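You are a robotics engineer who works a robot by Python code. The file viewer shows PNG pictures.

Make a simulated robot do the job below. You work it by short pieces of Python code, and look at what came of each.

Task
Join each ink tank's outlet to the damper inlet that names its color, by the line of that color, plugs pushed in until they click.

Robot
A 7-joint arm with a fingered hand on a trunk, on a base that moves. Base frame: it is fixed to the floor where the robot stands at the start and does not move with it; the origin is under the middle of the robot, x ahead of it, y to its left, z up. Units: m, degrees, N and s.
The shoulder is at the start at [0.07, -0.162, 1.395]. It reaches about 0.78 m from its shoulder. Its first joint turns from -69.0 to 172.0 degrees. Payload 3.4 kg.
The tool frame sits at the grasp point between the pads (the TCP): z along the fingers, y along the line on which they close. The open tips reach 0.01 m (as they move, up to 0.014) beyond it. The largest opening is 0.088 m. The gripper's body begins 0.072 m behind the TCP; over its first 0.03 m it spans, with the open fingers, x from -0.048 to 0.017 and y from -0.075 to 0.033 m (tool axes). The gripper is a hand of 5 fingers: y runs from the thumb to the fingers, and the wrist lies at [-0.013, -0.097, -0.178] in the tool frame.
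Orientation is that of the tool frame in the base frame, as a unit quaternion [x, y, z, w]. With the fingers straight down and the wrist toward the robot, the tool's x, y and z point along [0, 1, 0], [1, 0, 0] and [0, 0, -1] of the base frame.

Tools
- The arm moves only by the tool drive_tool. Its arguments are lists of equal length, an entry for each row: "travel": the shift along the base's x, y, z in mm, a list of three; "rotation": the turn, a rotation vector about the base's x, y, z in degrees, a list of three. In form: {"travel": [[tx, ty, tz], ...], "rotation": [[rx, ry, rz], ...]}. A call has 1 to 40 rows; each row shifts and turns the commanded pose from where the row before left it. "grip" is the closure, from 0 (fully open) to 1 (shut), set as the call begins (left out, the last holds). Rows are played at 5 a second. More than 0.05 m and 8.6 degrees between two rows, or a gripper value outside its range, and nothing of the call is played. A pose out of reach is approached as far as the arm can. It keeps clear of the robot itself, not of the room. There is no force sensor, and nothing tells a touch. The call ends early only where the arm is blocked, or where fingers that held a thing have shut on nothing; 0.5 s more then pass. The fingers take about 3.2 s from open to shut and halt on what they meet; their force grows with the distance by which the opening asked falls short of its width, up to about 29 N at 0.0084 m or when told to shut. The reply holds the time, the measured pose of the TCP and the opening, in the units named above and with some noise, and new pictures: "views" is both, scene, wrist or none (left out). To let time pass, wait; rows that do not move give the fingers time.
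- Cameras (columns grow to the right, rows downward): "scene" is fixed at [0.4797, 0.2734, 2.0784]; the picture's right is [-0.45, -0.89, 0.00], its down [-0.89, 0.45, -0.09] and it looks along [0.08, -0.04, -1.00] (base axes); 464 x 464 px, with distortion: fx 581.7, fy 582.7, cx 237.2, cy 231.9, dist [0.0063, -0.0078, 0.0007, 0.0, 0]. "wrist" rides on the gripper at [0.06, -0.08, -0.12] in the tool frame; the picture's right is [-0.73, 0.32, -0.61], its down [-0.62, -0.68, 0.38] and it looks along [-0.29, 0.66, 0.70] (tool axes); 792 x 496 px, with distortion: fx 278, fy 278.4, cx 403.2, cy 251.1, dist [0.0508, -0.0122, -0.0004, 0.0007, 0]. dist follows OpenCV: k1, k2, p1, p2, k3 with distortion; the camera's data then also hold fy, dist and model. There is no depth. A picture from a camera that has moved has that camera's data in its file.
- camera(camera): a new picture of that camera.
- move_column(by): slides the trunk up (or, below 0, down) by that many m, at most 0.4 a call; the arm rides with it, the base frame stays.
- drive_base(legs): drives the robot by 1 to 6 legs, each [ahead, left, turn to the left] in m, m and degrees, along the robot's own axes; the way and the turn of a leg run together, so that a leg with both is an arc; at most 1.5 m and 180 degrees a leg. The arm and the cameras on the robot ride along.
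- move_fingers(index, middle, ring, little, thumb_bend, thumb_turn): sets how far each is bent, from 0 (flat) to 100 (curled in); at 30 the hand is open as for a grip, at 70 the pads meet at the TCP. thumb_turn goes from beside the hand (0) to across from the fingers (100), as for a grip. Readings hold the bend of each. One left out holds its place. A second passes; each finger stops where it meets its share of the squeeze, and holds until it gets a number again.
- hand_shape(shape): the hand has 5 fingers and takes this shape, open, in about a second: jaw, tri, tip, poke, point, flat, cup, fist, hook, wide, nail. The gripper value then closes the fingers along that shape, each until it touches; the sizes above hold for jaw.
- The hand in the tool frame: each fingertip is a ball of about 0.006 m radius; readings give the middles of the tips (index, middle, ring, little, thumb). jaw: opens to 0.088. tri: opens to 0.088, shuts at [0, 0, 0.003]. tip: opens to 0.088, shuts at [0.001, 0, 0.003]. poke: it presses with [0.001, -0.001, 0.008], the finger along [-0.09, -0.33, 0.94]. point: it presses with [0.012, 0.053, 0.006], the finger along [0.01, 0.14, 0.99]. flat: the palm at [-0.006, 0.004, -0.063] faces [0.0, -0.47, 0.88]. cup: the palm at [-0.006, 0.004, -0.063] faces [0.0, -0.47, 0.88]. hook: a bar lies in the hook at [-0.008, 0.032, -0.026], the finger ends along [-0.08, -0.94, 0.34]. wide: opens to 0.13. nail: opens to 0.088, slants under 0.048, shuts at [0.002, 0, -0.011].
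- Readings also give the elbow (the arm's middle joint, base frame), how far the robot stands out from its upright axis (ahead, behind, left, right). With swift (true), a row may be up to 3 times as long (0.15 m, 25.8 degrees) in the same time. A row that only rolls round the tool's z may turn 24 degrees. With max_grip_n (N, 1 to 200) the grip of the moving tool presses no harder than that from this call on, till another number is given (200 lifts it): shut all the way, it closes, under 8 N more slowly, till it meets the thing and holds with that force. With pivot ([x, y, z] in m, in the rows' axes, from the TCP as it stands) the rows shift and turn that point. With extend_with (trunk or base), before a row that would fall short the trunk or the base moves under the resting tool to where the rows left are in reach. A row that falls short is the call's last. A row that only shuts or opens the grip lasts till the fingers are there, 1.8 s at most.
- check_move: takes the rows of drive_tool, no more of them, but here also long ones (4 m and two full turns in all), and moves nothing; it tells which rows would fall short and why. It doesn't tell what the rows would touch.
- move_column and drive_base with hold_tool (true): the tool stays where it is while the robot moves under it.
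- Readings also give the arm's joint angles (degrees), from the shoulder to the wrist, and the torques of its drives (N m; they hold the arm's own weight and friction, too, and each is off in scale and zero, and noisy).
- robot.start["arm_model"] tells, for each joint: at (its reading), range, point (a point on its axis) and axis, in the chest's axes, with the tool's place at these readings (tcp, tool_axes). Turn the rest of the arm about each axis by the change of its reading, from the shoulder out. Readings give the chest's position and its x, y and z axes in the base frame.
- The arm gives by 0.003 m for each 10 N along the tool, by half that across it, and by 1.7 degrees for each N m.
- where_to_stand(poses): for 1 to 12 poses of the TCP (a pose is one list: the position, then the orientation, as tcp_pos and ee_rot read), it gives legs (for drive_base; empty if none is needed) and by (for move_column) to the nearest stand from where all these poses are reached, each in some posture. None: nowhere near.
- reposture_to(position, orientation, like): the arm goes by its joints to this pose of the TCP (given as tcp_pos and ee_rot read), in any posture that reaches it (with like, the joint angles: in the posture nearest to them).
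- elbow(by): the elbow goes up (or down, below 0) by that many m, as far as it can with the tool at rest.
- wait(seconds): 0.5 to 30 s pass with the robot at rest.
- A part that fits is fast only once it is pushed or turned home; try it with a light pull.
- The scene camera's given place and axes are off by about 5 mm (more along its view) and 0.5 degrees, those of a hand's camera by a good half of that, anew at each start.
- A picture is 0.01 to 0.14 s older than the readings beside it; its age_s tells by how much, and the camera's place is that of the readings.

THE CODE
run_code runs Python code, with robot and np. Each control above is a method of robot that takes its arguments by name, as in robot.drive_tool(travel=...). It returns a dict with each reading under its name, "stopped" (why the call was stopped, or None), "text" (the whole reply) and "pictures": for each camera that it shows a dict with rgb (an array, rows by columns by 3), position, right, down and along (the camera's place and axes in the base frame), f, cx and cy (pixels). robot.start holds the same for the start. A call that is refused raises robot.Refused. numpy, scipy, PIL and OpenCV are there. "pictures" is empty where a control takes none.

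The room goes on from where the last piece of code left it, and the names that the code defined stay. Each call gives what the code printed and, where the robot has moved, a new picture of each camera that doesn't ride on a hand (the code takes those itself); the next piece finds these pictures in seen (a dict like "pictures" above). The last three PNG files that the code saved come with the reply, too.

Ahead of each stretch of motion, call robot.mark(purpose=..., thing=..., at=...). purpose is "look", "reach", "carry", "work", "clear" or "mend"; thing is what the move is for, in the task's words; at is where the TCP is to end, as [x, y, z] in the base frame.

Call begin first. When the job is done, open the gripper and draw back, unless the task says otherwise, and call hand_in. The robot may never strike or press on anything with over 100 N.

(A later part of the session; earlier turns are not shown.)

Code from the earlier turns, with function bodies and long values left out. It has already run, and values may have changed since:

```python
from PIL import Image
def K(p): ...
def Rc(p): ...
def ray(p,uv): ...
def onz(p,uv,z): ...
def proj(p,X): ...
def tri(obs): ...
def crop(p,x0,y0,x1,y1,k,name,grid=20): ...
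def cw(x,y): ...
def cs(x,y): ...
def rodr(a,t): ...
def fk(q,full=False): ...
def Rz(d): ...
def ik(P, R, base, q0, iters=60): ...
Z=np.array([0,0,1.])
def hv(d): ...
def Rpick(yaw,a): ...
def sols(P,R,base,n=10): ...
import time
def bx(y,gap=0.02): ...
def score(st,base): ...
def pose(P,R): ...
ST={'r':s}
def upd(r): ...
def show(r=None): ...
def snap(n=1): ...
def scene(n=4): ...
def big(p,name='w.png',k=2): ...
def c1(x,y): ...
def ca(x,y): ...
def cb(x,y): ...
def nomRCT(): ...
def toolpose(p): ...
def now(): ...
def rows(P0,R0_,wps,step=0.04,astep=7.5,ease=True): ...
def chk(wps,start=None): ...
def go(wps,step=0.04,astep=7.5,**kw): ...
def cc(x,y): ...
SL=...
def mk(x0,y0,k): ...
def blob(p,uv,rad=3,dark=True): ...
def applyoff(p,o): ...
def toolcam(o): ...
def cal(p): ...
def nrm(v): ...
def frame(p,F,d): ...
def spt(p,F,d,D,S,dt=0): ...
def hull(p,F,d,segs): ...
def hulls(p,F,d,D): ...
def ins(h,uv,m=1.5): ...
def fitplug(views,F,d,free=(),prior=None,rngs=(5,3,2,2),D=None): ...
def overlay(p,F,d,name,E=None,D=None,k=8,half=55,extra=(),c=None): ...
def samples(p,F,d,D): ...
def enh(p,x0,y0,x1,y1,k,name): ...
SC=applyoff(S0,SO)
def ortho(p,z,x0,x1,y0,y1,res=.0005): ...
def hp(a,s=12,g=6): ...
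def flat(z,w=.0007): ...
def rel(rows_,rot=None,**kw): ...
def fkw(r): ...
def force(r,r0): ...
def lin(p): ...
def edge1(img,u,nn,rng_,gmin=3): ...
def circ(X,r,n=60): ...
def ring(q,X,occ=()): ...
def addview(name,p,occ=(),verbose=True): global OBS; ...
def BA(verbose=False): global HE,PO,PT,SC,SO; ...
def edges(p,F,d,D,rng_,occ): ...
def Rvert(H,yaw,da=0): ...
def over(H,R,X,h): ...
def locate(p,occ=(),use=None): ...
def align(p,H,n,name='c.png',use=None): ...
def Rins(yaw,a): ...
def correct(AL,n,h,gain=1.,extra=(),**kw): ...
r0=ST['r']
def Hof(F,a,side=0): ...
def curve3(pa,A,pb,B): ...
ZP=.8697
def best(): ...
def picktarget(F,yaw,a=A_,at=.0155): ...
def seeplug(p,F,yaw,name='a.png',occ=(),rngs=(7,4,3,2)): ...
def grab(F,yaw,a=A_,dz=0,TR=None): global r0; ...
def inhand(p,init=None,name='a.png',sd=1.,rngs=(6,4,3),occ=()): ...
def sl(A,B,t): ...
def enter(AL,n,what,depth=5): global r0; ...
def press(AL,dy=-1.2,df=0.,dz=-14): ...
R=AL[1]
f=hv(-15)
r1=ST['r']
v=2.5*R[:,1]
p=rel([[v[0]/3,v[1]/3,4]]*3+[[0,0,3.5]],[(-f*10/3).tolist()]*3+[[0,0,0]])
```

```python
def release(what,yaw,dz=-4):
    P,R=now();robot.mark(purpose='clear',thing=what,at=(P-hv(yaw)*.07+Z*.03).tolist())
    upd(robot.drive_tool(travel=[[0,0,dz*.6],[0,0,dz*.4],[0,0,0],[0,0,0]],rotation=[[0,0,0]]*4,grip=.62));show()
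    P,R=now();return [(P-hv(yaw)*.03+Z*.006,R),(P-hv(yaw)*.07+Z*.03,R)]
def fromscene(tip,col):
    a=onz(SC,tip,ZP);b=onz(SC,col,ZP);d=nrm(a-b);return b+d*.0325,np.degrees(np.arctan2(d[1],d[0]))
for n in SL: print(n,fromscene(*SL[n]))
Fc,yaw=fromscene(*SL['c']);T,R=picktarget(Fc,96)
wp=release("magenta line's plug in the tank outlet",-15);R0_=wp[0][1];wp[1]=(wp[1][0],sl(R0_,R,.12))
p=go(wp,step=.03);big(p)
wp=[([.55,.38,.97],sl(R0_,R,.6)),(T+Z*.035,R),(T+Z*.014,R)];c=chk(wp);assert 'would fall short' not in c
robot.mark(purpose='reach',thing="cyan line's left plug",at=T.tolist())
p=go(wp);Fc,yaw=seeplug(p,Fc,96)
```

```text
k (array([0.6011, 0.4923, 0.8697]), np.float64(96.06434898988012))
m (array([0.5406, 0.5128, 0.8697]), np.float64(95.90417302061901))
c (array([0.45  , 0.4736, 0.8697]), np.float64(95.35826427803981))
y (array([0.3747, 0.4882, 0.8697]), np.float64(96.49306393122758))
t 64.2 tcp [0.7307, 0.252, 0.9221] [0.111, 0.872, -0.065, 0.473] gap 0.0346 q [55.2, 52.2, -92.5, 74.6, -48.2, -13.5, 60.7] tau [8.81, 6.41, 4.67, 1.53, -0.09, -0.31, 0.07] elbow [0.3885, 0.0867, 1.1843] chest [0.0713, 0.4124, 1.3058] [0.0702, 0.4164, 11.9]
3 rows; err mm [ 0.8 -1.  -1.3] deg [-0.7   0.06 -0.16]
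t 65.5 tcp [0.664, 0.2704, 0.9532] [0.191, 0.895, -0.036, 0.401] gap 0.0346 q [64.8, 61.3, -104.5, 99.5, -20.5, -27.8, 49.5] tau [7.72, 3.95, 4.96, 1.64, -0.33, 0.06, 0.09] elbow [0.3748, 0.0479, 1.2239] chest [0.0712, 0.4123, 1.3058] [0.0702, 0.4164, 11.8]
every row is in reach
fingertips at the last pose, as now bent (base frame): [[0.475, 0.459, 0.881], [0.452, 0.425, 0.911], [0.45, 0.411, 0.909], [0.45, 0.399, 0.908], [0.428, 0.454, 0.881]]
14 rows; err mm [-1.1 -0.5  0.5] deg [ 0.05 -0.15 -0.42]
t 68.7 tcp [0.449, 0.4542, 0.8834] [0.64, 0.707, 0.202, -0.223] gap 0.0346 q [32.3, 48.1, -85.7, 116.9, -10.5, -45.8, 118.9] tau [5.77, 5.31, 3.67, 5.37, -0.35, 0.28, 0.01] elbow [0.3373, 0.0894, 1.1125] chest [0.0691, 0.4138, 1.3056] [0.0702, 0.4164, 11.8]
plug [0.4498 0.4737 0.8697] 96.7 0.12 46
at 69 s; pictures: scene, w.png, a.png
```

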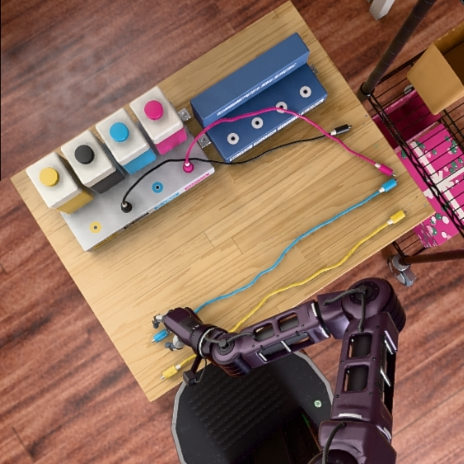

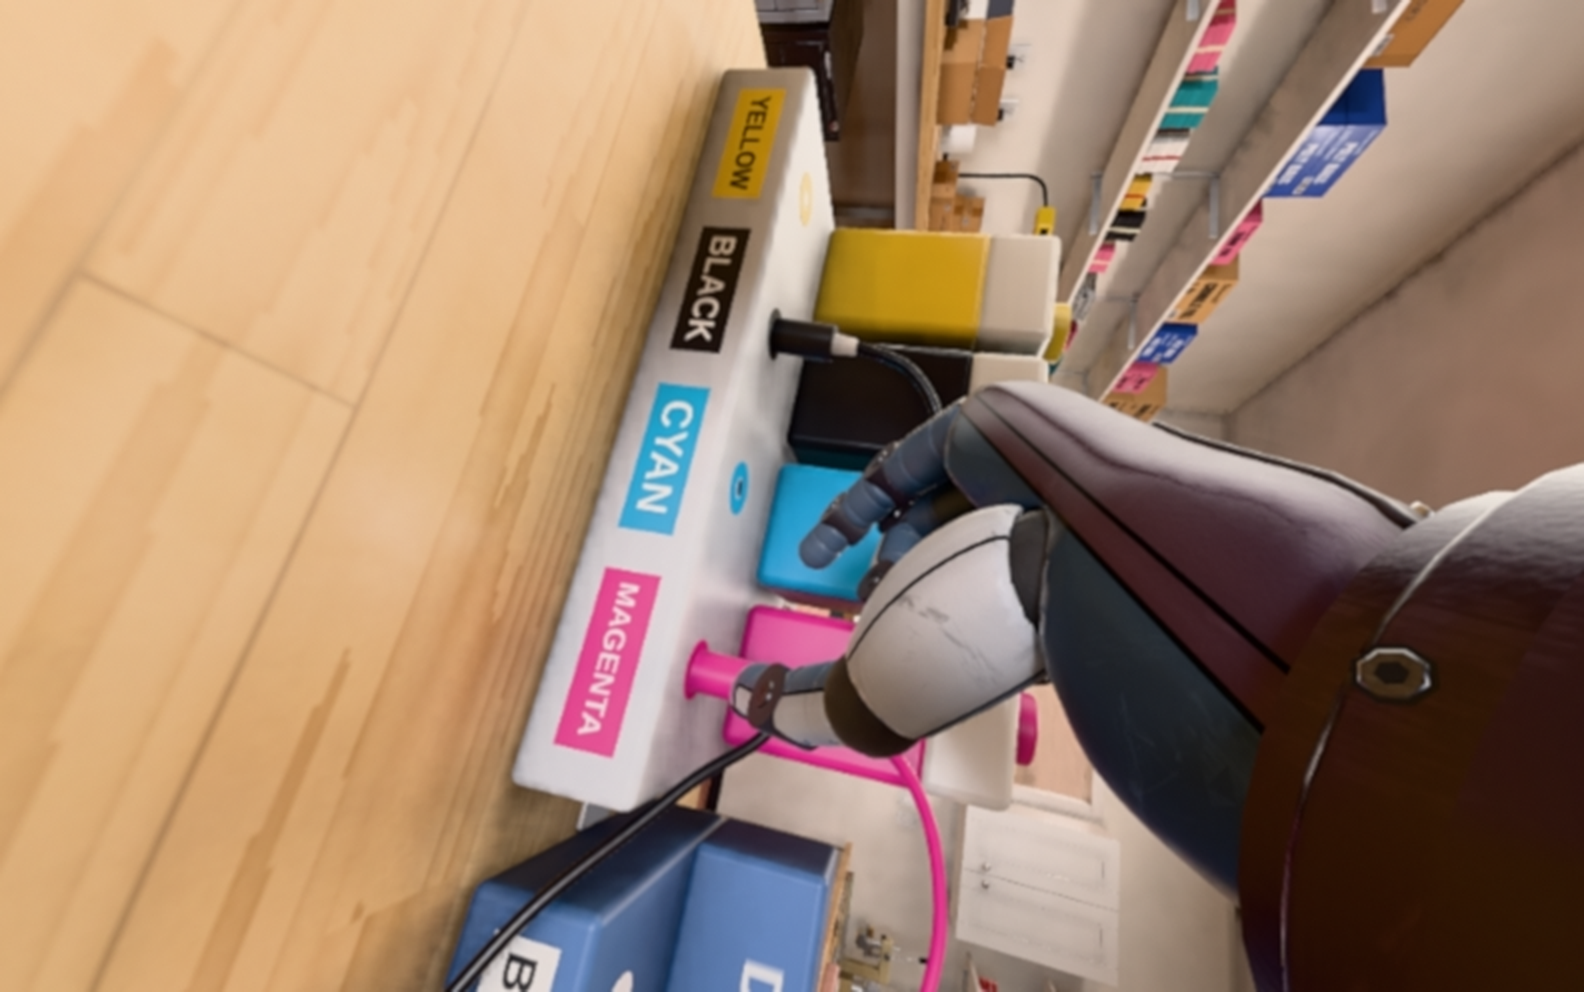

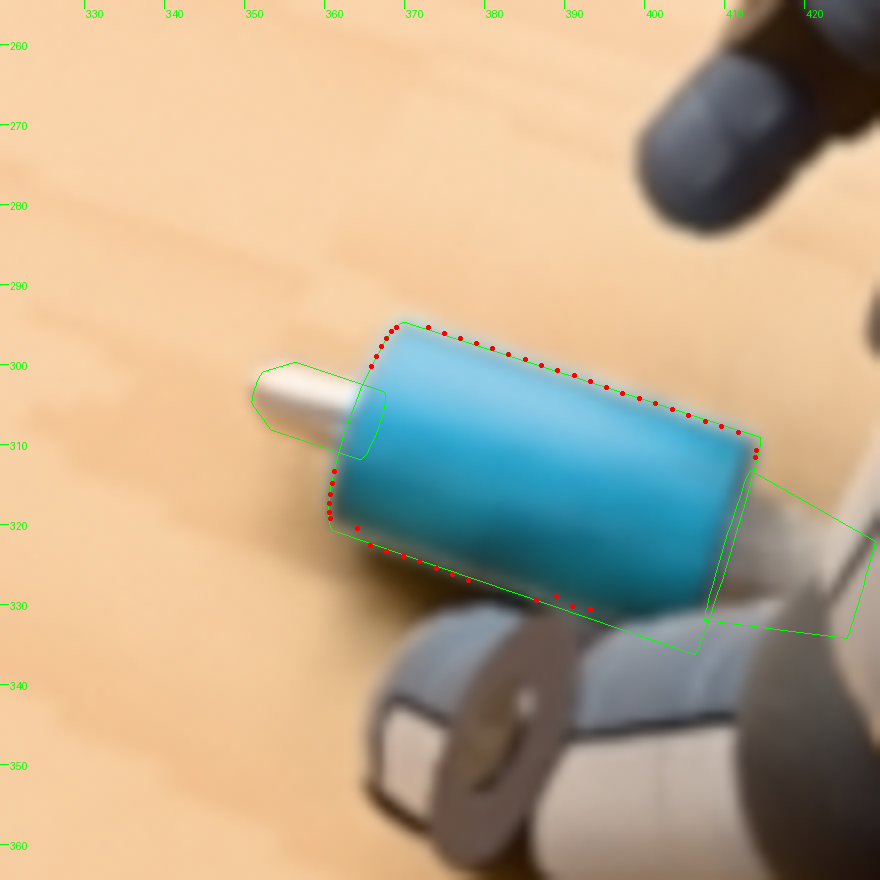

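```python
S21=scene(4);crop(S21,290,100,440,240,8,'b.png',10)
t=time.time();res=[]
cases=[('k',[.664,-.068],-98),('m',[.548,-.112],-145),('c',[.53,-.09],-110),('y',[.50,.05],-112)]
for y in (0.06,0.14,0.22):
  for h in (30,50,65,80,95):
    for z in (1.13,1.2,1.28):
        b=(bx(y,-.005),y,h,z); res.append((b,score([(n,P+[.87],Rpick(yw,28)) for n,P,yw in cases]+[(n,PT[n]+[0,0,.015],Rins(0,30)) for n in('d1','d3','d4','d2')],b)))
for i in range(4):
    print(cases[i])
    for b,m in sorted(res,key=lambda t:-min(t[1][i],t[1][i+4]))[:5]: print('  ',np.round(b,3),m)
print(time.time()-t)
```

```text
('k', [0.664, -0.068], -98)
   [ 0.141  0.06  80.     1.2  ] [10, 4, 33, 30, 22, 9, 3, 11]
   [ 0.141  0.06  65.     1.13 ] [8, 12, 23, 19, 15, 23, 16, 18]
   [ 0.141  0.06  80.     1.13 ] [7, 6, 28, 23, 17, 16, -1, 16]
   [ 0.132  0.14  80.     1.2  ] [6, -1, 27, 35, 13, -1, 1, -1]
   [ 0.141  0.06  65.     1.2  ] [5, 17, 31, 23, 23, 15, 17, 21]
('m', [0.548, -0.112], -145)
   [ 0.141  0.06  50.     1.2  ] [-1, 18, 22, 2, 25, 30, 12, 26]
   [ 0.141  0.06  65.     1.28 ] [0, 18, 28, 22, 24, 30, 26, 23]
   [ 0.141  0.06  50.     1.13 ] [1, 15, 20, 18, 17, 22, 26, 18]
   [ 0.141  0.06  50.     1.28 ] [-1, 15, 13, 14, 37, 37, 32, 38]
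   [ 0.141  0.06  65.     1.2  ] [5, 17, 31, 23, 23, 15, 17, 21]
('c', [0.53, -0.09], -110)
   [ 0.141  0.06  65.     1.28 ] [0, 18, 28, 22, 24, 30, 26, 23]
   [ 0.132  0.14  65.     1.28 ] [0, 4, 28, 28, 22, 16, 26, 26]
   [ 0.141  0.06  95.     1.28 ] [-1, -1, 23, 37, -1, 24, 23, 23]
   [ 0.132  0.14  50.     1.13 ] [1, 6, 21, 20, 19, 22, 27, 24]
   [ 0.141  0.06  50.     1.13 ] [1, 15, 20, 18, 17, 22, 26, 18]
('y', [0.5, 0.05], -112)
   [ 0.132  0.14  65.     1.28 ] [0, 4, 28, 28, 22, 16, 26, 26]
   [ 0.132  0.14  80.     1.28 ] [-1, -1, 27, 38, 2, 25, 15, 24]
   [ 0.141  0.06  95.     1.28 ] [-1, -1, 23, 37, -1, 24, 23, 23]
   [ 0.141  0.06  65.     1.28 ] [0, 18, 28, 22, 24, 30, 26, 23]
   [ 0.122  0.22  80.     1.28 ] [-1, -1, 16, 34, 29, 13, 3, 22]
20.76165199279785
at 69 s; pictures: b.png
```

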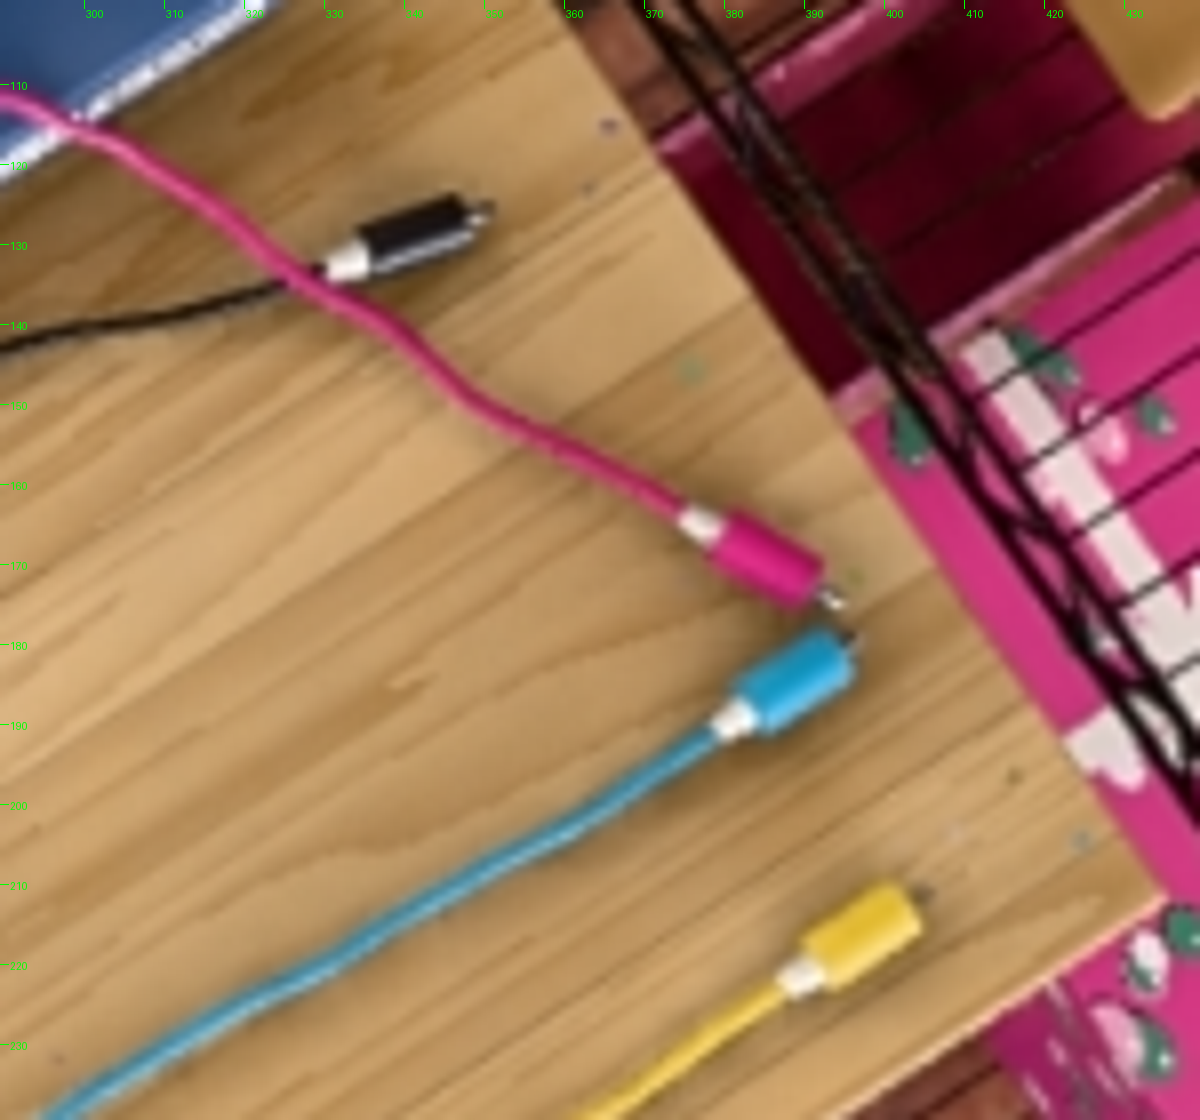

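```python
ZG=.8684
p=grab(Fc,yaw);H=inhand(p)
```

```text
[  1.0797   0.6092 -15.06  ] force [-1.6447 -3.362   5.1745] [0.4535, 0.4558, 0.8691]
t 71.5 tcp [0.4535, 0.4558, 0.8688] [0.634, 0.713, 0.201, -0.224] gap 0.012 q [31.5, 47.0, -85.5, 113.3, -11.5, -42.5, 118.9] tau [4.85, 5.26, 3.25, 3.68, -0.27, 0.03, 0.01] elbow [0.334, 0.0938, 1.1086] chest [0.0694, 0.413, 1.3057] [0.0702, 0.4164, 11.9]
cam tcp [0.4526 0.4559 0.8706] fk [0.4538 0.4571 0.8705] tips [-0.0001, 0.0108, 0.0029] [0.0011, -0.0119, 0.0018] [65.0, 97.0, 98.0, 99.0, 65.0, 100.0]
force [-2.5964 -2.5979  5.8934]
in hand F [14.6 -0.7 10.4] a 35.7 side 0.3 pinch at 15.3 off [-0.1 -0.3  0.1] my -0.6 e 0.06 38 rb 7.80 Lb 27.5
at 72 s; pictures: scene, a.png
```

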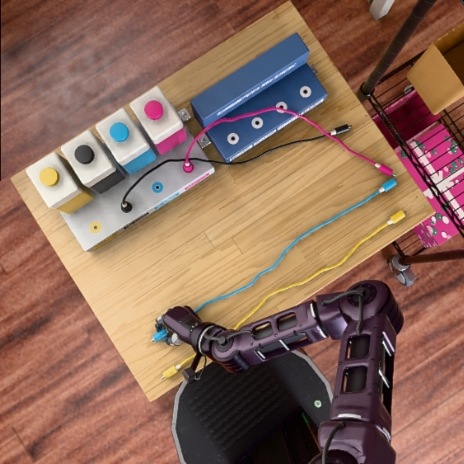

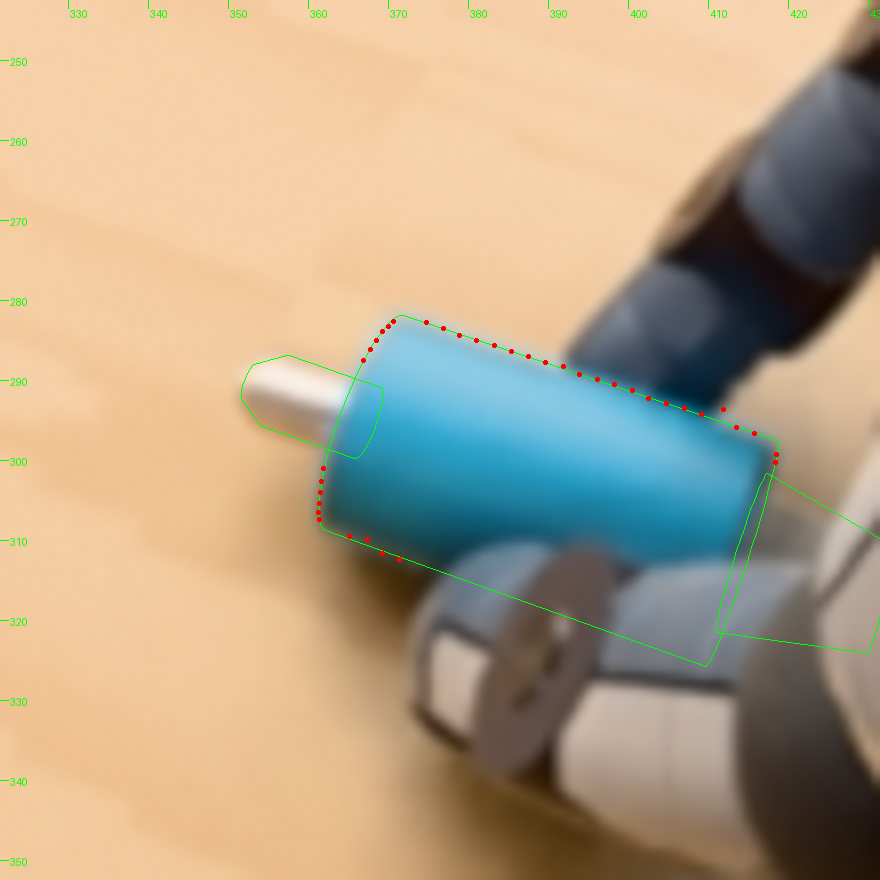

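```python
P,R=now();Re=Rins(-18,33);Te=over(Hof([15,-.3,10],33),Re,PT['c'],.004)
wp=[(P+[.003,-.003,.03],R),([.52,.43,.975],sl(R,Re,.4)),([.61,.38,.99],sl(R,Re,.85)),(Te-hv(-10)*.035+Z*.01,Re)];c=chk(wp+[(Te-Z*.02,Re)]);assert 'would fall short' not in c
robot.mark(purpose='carry',thing="cyan line's left plug to the cyan tank's outlet",at=Te.tolist())
p=go(wp,max_grip_n=22);big(p);H=inhand(p,H)
```

```text
every row is in reach
fingertips at the last pose, as now bent (base frame): [[0.73, 0.338, 0.913], [0.691, 0.336, 0.945], [0.693, 0.332, 0.96], [0.693, 0.331, 0.97], [0.721, 0.316, 0.913]]
16 rows; err mm [ 3.   0.6 -1.1] deg [-0.21  0.03 -0.29]
t 75.3 tcp [0.6907, 0.335, 0.9446] [0.14, 0.866, -0.077, 0.473] gap 0.0111 q [68.5, 47.3, -111.8, 93.1, -22.3, -38.6, 46.3] tau [9.1, 3.33, 5.04, 2.01, -0.34, -0.16, 0.08] elbow [0.4193, 0.1114, 1.2119] chest [0.0697, 0.4128, 1.3068] [0.0702, 0.4164, 11.8]
in hand F [16.8 -4.9  8. ] a 24.3 side -13.8 pinch at 16.6 off [-0.  -0.1  0. ] my -0.8 e 0.10 37 rb 8.03 Lb 28.8
at 76 s; pictures: scene, w.png, a.png
```

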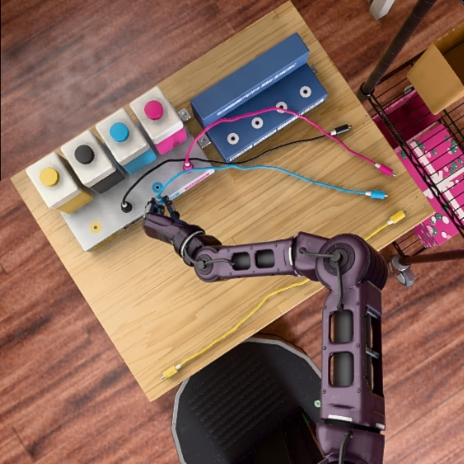

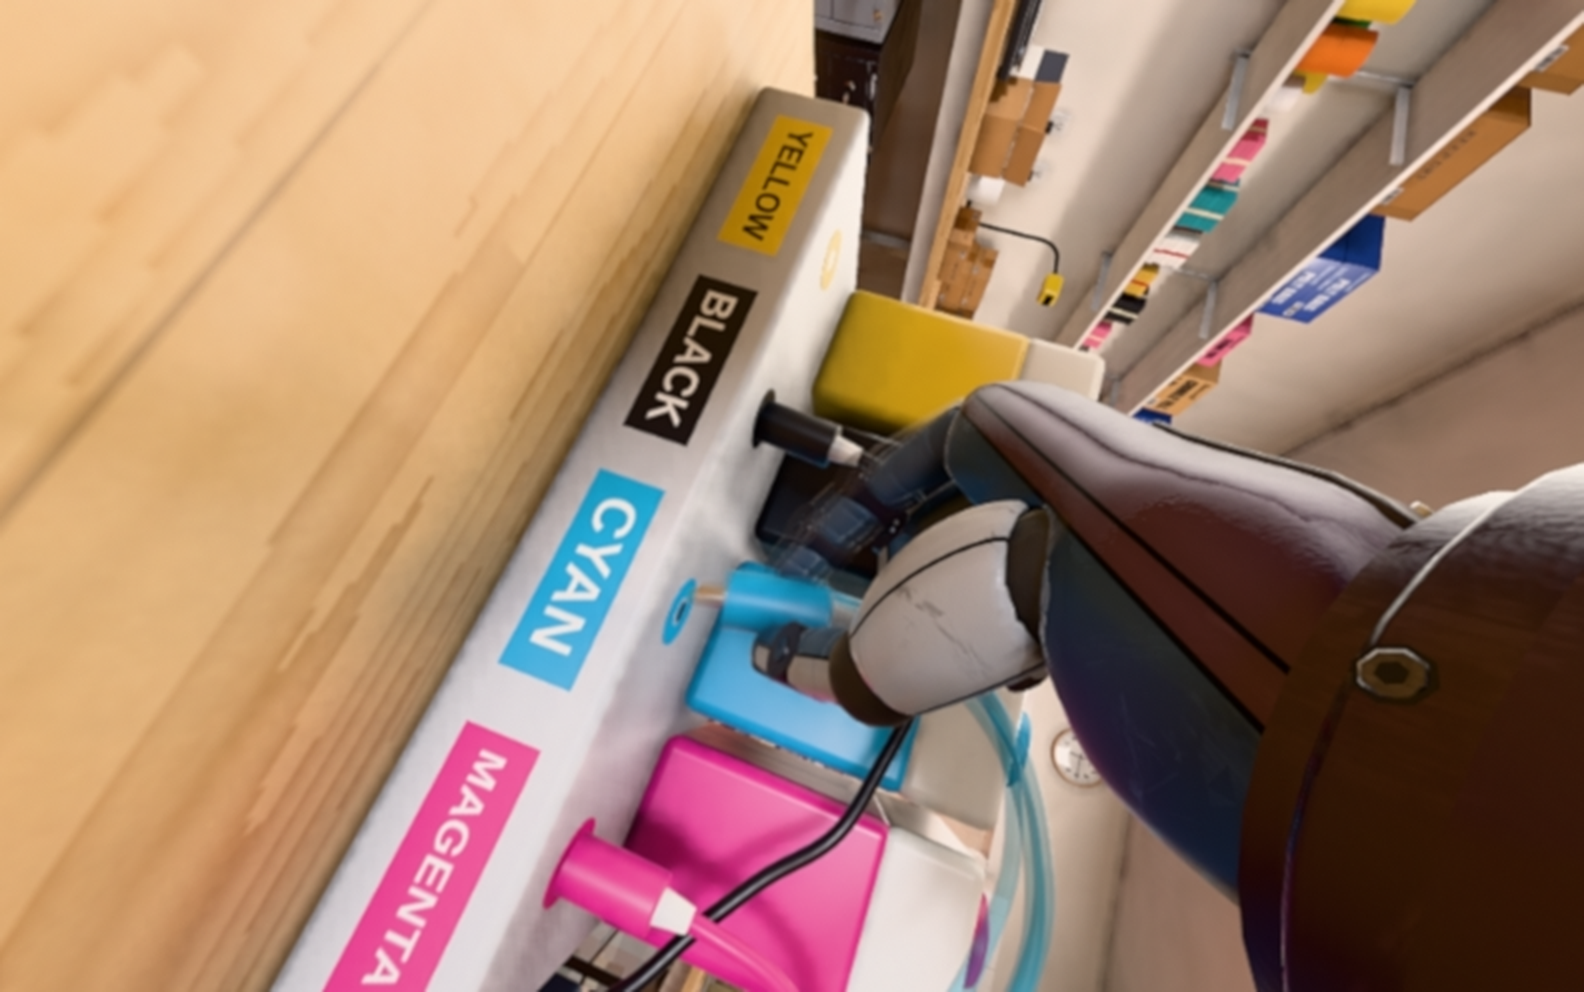

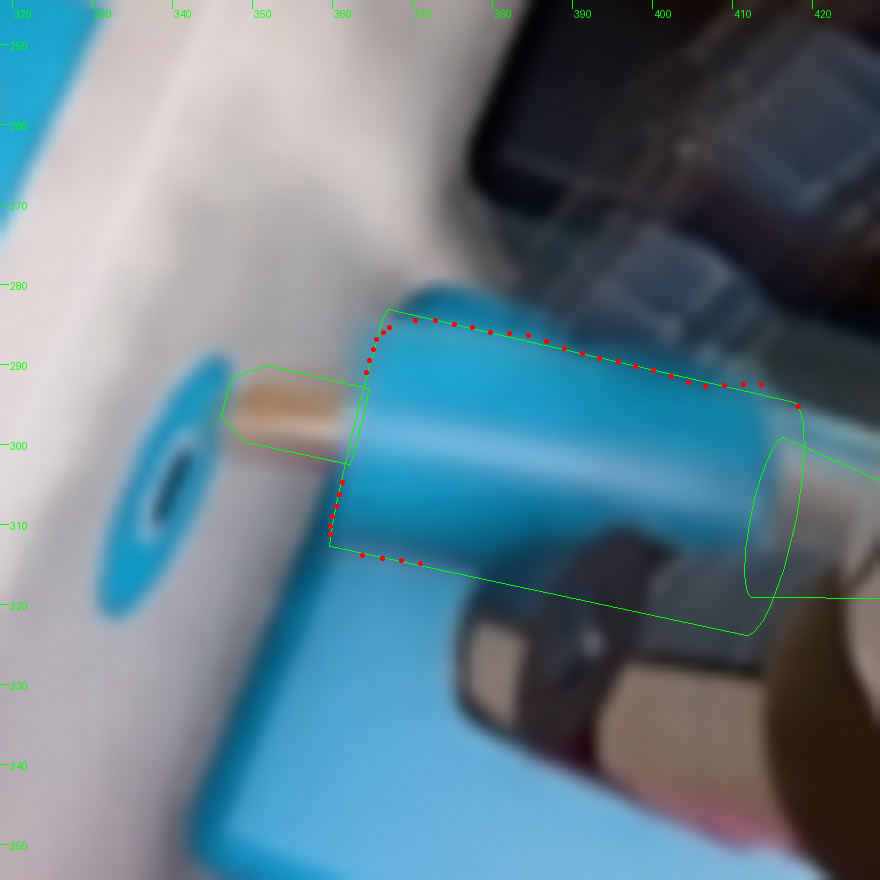

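```python
ps=[snap(1) for i in range(3)]
Image.fromarray(np.hstack([np.array(crop(p,335,225,455,365,5,'a.png',10)) for p in ps])).save('a.png')
print(ST['r']['fingertips'],ST['r']['bend'])
```

```text
[[0.0068, 0.0099, 0.0031], [-0.0066, -0.0023, -0.0486], [-0.0206, -0.0043, -0.055], [-0.0306, -0.0053, -0.0594], [0.0016, -0.0116, 0.0018]] [66.0, 100.0, 100.0, 100.0, 65.0, 100.0]
at 77 s; pictures: a.png
```

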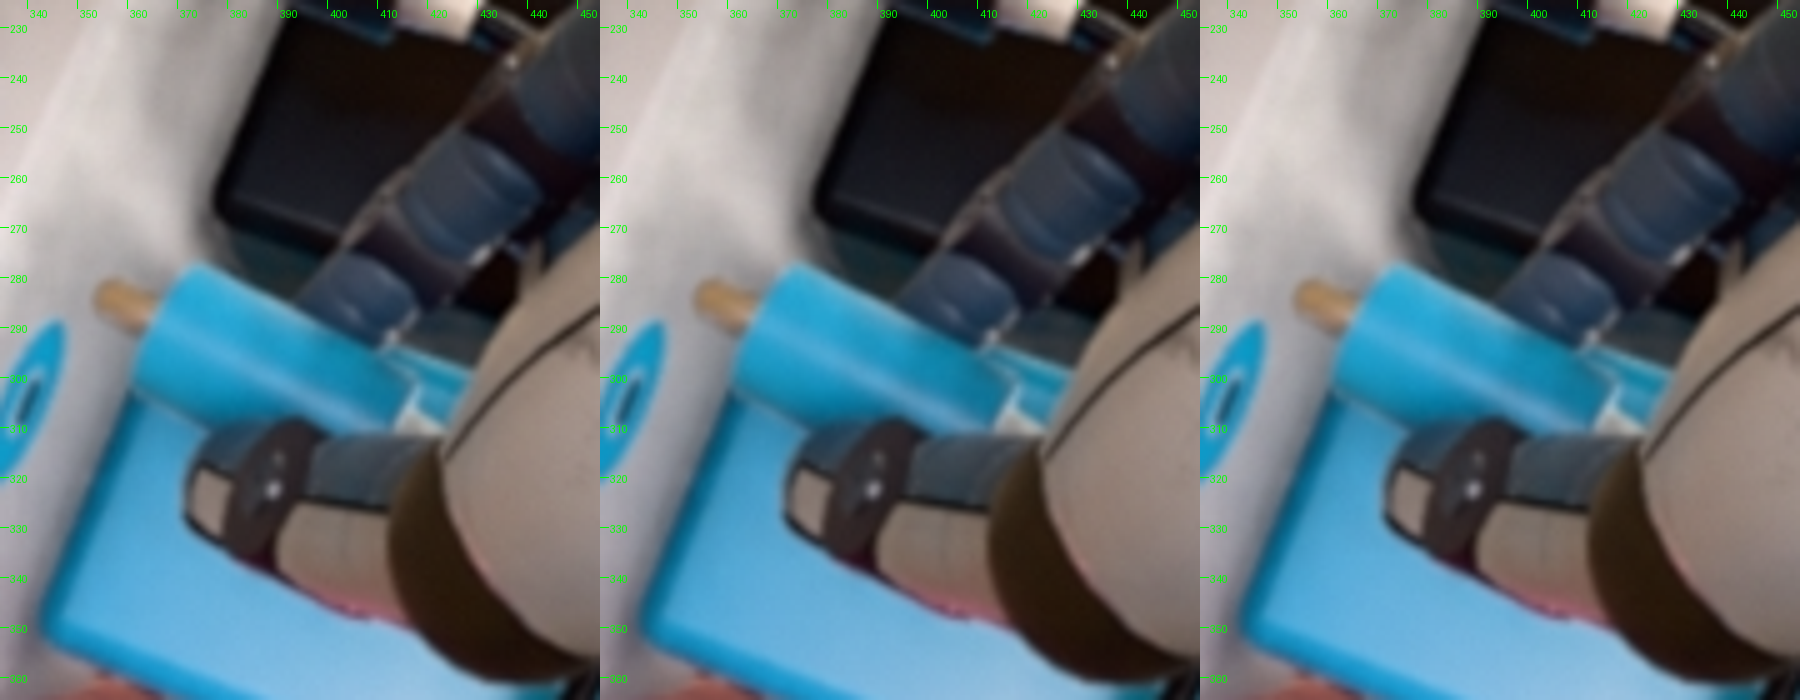

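```python
p=snap(4);p['tips']=p['tips'].copy();p['tips'][0,1]=.011;p['tips'][4,1]=-.011
for sd in (1,4,15): H2=inhand(p,Hof([16,1,8],25,4),sd=sd)
```

```text
in hand F [15.8  2.1  9.6] a 30.8 side 8.1 pinch at 16.0 off [-0.  -0.2  0.1] my 0.0 e 0.06 40 rb 7.99 Lb 26.9
in hand F [15.6  2.2  9.7] a 31.6 side 8.5 pinch at 16.0 off [-0.  -0.2  0.1] my 0.0 e 0.06 40 rb 7.99 Lb 26.8
in hand F [15.5  2.3  9.9] a 32.3 side 9.0 pinch at 16.0 off [-0.  -0.2  0.1] my 0.0 e 0.06 40 rb 8.00 Lb 26.7
at 77 s; pictures: a.png
```

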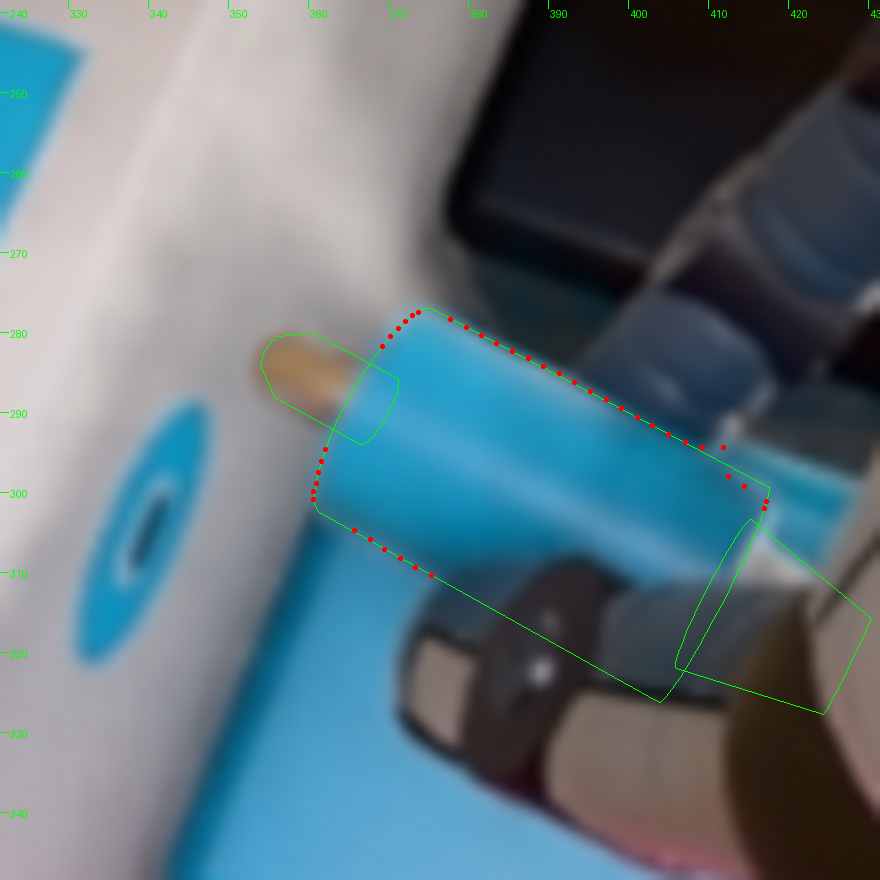

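```python
H=H2;R=Rvert(Hof([15.5,2.3,9.9],32,4),-18);T=over(H,R,PT['c'],.004)
p=go([(T,R)],step=.014);print(ST['r']['fingertips'][0],ST['r']['fingertips'][4]);H=inhand(p,H,sd=10);AL=align(p,H,'c')
```

```text
3 rows; err mm [-1.4 -0.6 -1.1] deg [ 0.32 -0.3  -0.1 ]
t 78.3 tcp [0.7212, 0.3249, 0.9362] [0.123, 0.865, -0.104, 0.475] gap 0.0091 q [69.3, 44.2, -112.2, 84.0, -20.6, -33.0, 44.5] tau [9.62, 3.44, 4.83, 1.35, -0.35, -0.14, 0.08] elbow [0.4266, 0.1205, 1.2112] chest [0.0698, 0.4128, 1.3068] [0.0702, 0.4164, 11.8]
[0.0002, 0.0107, 0.0027] [0.0004, -0.0118, 0.0036]
in hand F [15.   0.6  9.8] a 32.9 side 5.0 pinch at 15.3 off [-0.  -0.2  0.1] my -0.6 e 0.06 36 rb 8.02 Lb 27.2
rings ['y', 'k', 'c', 'm'] corr [-0.27  1.34 -0.05] [-0.06 -0.01  0.02] res [-0.03  0.09  0.1  -0.03 -0.04 -0.04 -0.03  0.03]
tip - socket mm [-1.1 -4.2  3.8] lean deg [1.5 1. ]
at 78 s; pictures: scene, a.png, c.png
```

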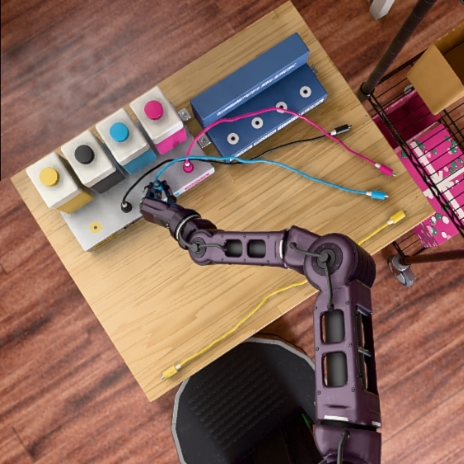

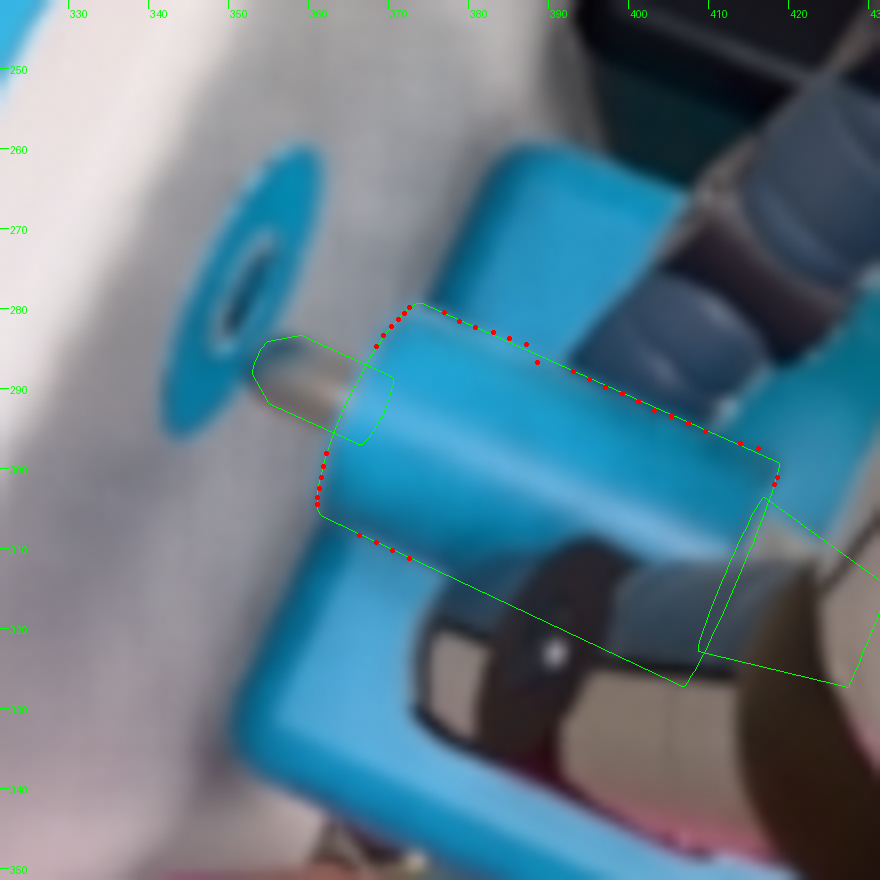

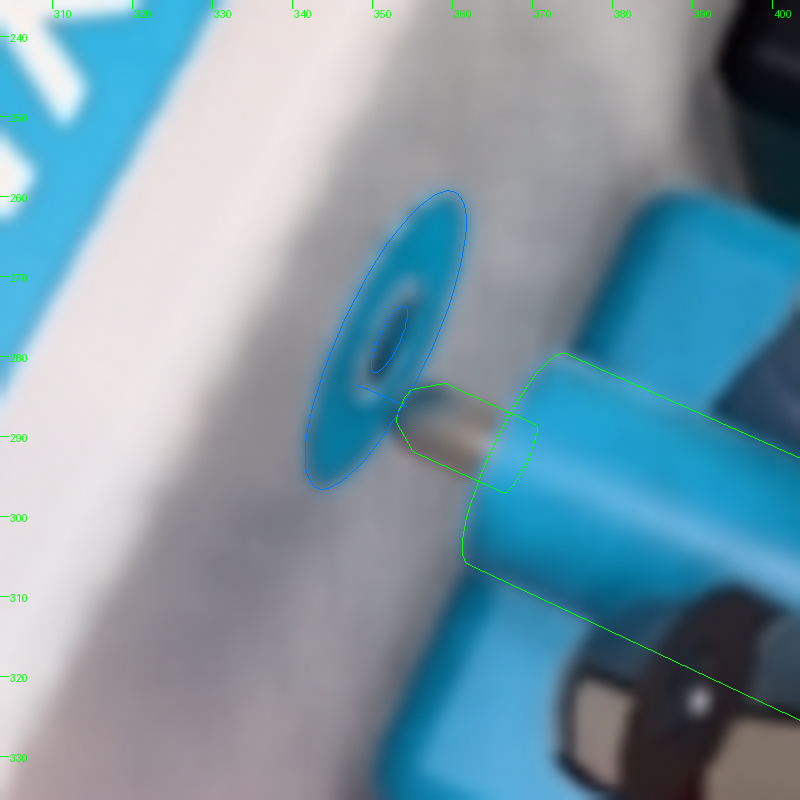

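```python
p=snap(1);H=inhand(p,H,None,sd=10,rngs=(3,));AL=align(p,H,'c',use=['y','k','c','m'])
p=correct(AL,'c',.002,gain=0);H=inhand(p,H,sd=10,rngs=(3,));AL=align(p,H,'c',use=['y','k','c','m'])
```

```text
in hand F [15.   0.5  9.7] a 32.7 side 4.6 pinch at 15.3 off [-0.  -0.2  0.1] my -0.6 e 0.05 36 rb 7.99 Lb 27.2
rings ['y', 'k', 'c', 'm'] corr [-0.25  1.3  -0.04] [-0.07 -0.02  0.03] res [-0.02  0.12  0.09 -0.06 -0.04 -0.07 -0.03  0.04]
tip - socket mm [-1.3 -4.3  3.8] lean deg [1.2 0.7]
move [ 1.3  4.3 -1.8] [-0.  0.  0.]
t 79.1 tcp [0.7221, 0.329, 0.9344] [0.123, 0.865, -0.104, 0.475] gap 0.0091 q [69.0, 43.5, -112.0, 83.3, -20.5, -33.1, 44.5] tau [10.29, 2.41, 4.68, 1.42, -0.25, -0.28, 0.02] elbow [0.4279, 0.1269, 1.21] chest [0.0699, 0.4129, 1.3068] [0.0702, 0.4164, 11.8]
cam tcp [0.7229 0.3287 0.9354] fk [0.7215 0.33   0.9362] tips [0.0002, 0.0107, 0.0027] [0.0004, -0.0118, 0.0036] [64.0, 100.0, 100.0, 100.0, 66.0, 100.0]
in hand F [14.9  0.6  9.9] a 33.4 side 5.1 pinch at 15.3 off [-0.  -0.2  0.1] my -0.6 e 0.06 34 rb 7.97 Lb 27.1
rings ['y', 'k', 'c', 'm'] corr [-0.85 -0.35 -0.3 ] [0.02 0.01 0.08] res [ 0.2  -0.02 -0.04  0.05 -0.15  0.02  0.01 -0.04]
tip - socket mm [-0.3 -0.1  1.6] lean deg [2. 1.]
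at 79 s; pictures: scene, a.png, c.png
```

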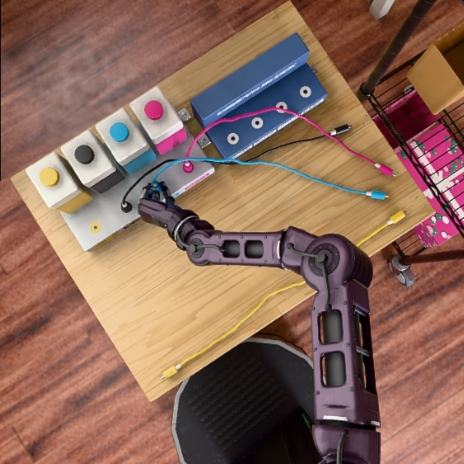

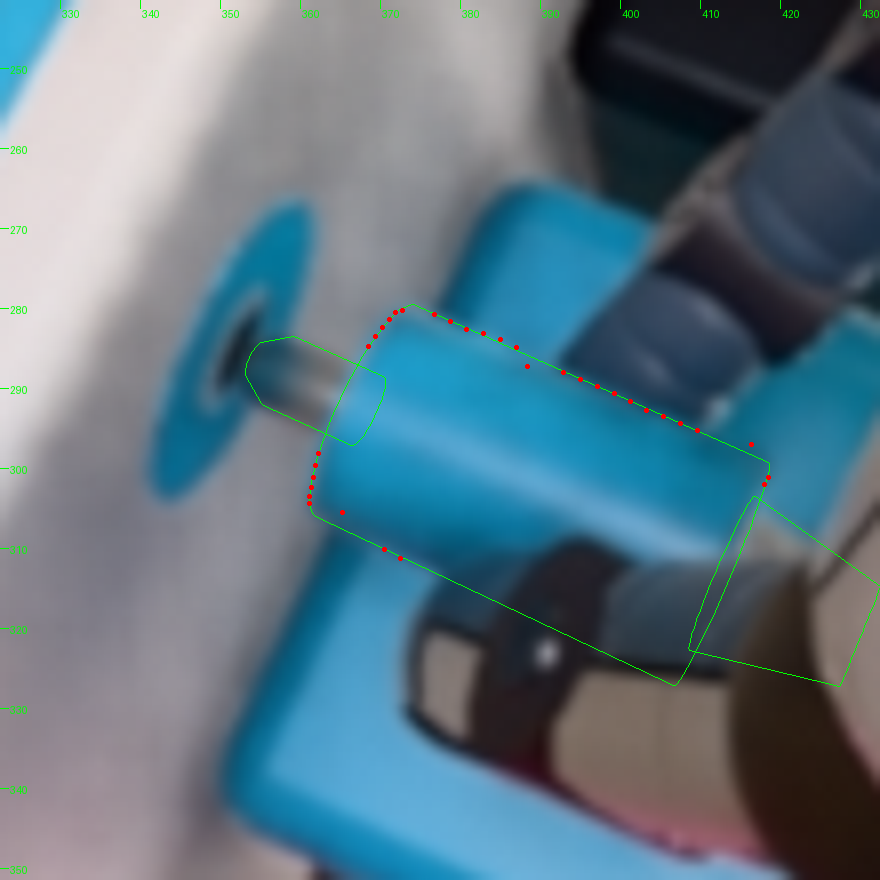

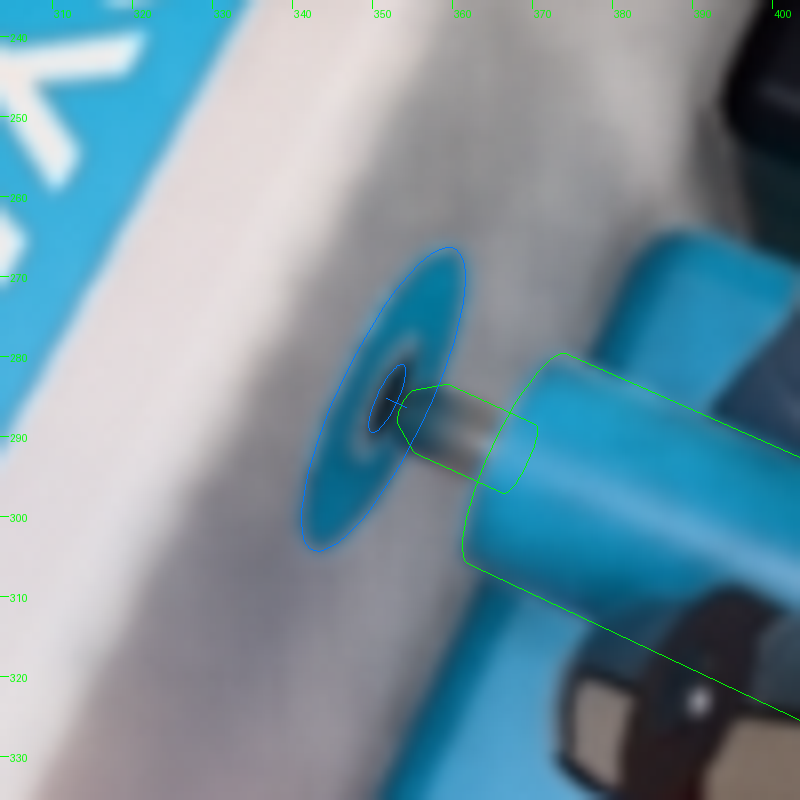

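```python
def press(AL,dy=-2.5,df=0.3,dz=-18,roll=10,n=6):
    R=AL[1];y=nrm([R[0,1],R[1,1],0]);f=np.cross(y,Z);v=dy*y+df*f;k=4
    p=rel([[v[0]/k,v[1]/k,dz/n]]*k+[[0,0,dz/n]]*(n-k),[(f*roll/k).tolist()]*k+[[0,0,0]]*(n-k));print('force',force(ST['r'],r0));crop(p,320,240,440,360,8,'a.png',10);return p
def pull(AL,what,dy=2,dz=13,roll=10):
    R=AL[1];y=nrm([R[0,1],R[1,1],0]);f=np.cross(y,Z);v=dy*y
    robot.mark(purpose='work',thing=what+' (light pull)',at=(np.array(ST['r']['tcp_pos'])+Z*.004).tolist())
    p=rel([[v[0]/3,v[1]/3,dz/4]]*3+[[0,0,dz/4]],[(-f*roll/3).tolist()]*3+[[0,0,0]]);print('force',force(ST['r'],r0));crop(p,320,240,440,360,8,'b.png',10);return p
p=enter(AL,'c',"cyan line's left plug into the cyan tank's outlet");A2=align(p,H,'c',use=['y','k','c','m'])
if (A2[2]-PT['c'])[2]<-.003: p=press(AL)
```

```text
t 80.4 tcp [0.7228, 0.3299, 0.9301] [0.121, 0.864, -0.106, 0.476] gap 0.0102 q [68.0, 42.7, -111.6, 81.9, -21.2, -32.7, 44.8] tau [8.08, 3.19, 2.72, 1.14, 0.21, 0.04, 0.09] elbow [0.428, 0.1328, 1.2053] chest [0.0685, 0.4132, 1.306] [0.0702, 0.4164, 11.9]
cam tcp [0.7232 0.3302 0.9295] fk [0.7217 0.3316 0.9293] tips [0.001, 0.0108, 0.0029] [0.0008, -0.0114, 0.0026] [65.0, 100.0, 100.0, 100.0, 66.0, 100.0]
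force [0.505  1.0965 4.2986]
rings ['k', 'c', 'm'] corr [-0.13 -0.14 -0.12] [ 0.   -0.    0.01] res [ 0.06  0.02 -0.07 -0.03  0.01  0.01]
tip - socket mm [ 0.3  1.3 -3.5] lean deg [2.  0.7]
t 82.3 tcp [0.7209, 0.3279, 0.9188] [0.164, 0.854, -0.028, 0.493] gap 0.0096 q [56.3, 44.0, -98.3, 76.9, -44.1, -28.7, 62.9] tau [1.22, 3.53, -1.05, -0.17, 0.99, 1.77, 0.31] elbow [0.4076, 0.1203, 1.1664] chest [0.0659, 0.4142, 1.3053] [0.0702, 0.4164, 11.8]
cam tcp [0.7218 0.3289 0.9194] fk [0.7235 0.3291 0.9178] tips [-0.0001, 0.0104, 0.0032] [-0.0038, -0.01, 0.0023] [65.0, 100.0, 100.0, 100.0, 65.0, 100.0]
force [-0.3586  0.8997 16.9011]
at 82 s; pictures: scene, c.png, a.png
```

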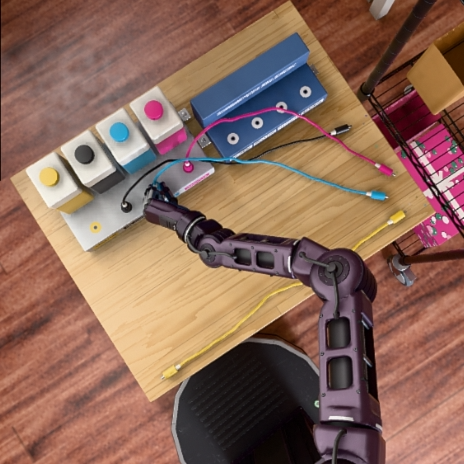

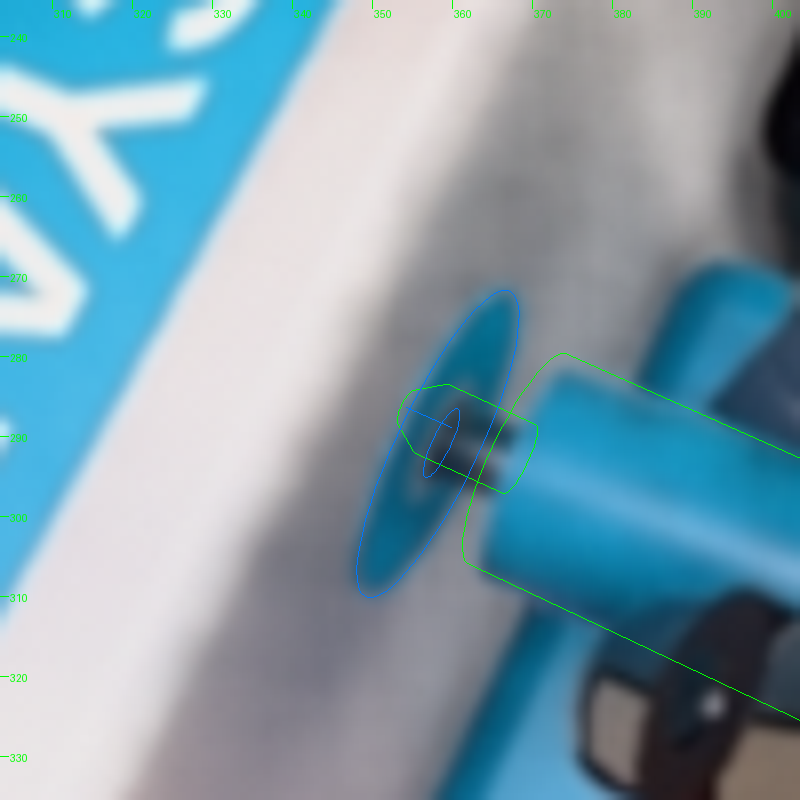

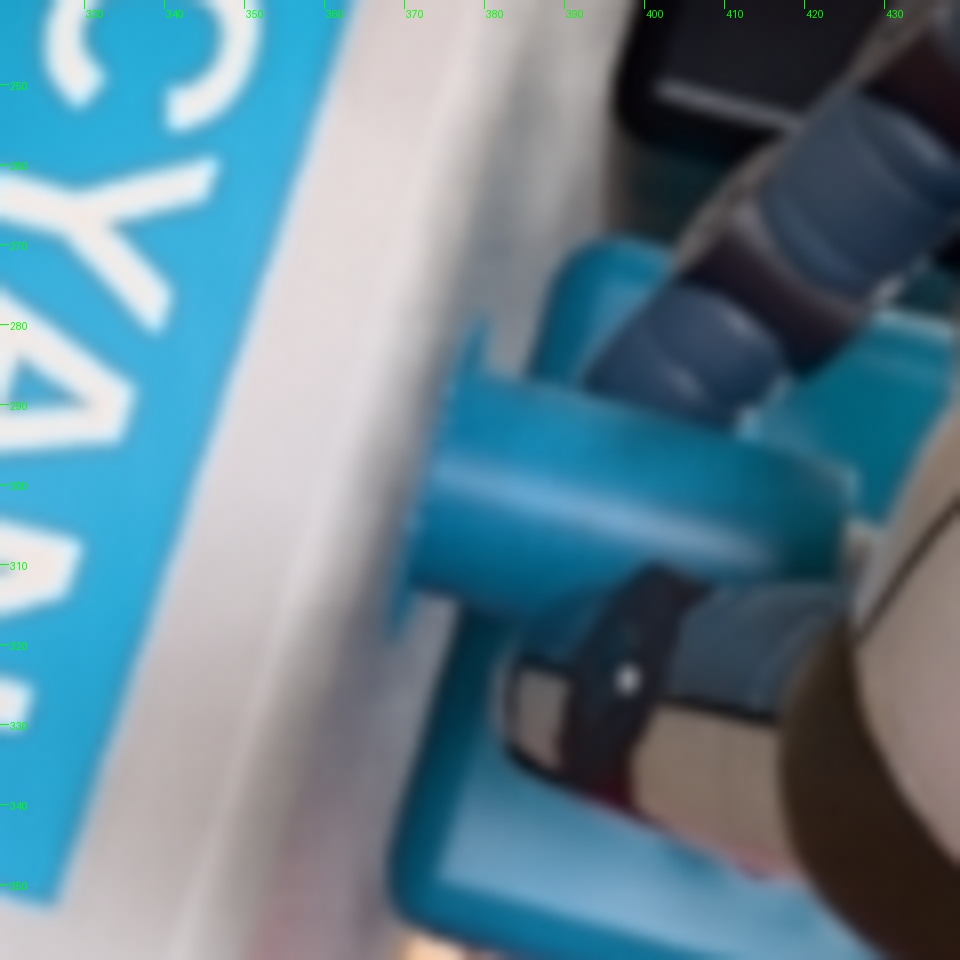

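```python
p=pull(AL,"cyan line's plug in the tank outlet",dy=1,dz=15,roll=7)
```

```text
t 83.6 tcp [0.7222, 0.3275, 0.923] [0.132, 0.865, -0.081, 0.477] gap 0.0096 q [65.0, 43.5, -108.7, 80.8, -27.5, -31.2, 50.2] tau [13.49, 3.44, 6.81, 0.76, -0.77, -1.05, -0.11] elbow [0.4227, 0.1244, 1.1961] chest [0.0706, 0.4124, 1.3064] [0.0702, 0.4164, 11.9]
cam tcp [0.723  0.3302 0.9226] fk [0.7203 0.3299 0.9239] tips [0.0013, 0.0109, 0.0035] [0.0003, -0.0103, 0.0025] [65.0, 100.0, 100.0, 100.0, 65.0, 100.0]
force [-1.1404  0.9802 -5.534 ]
at 84 s; pictures: scene, b.png
```

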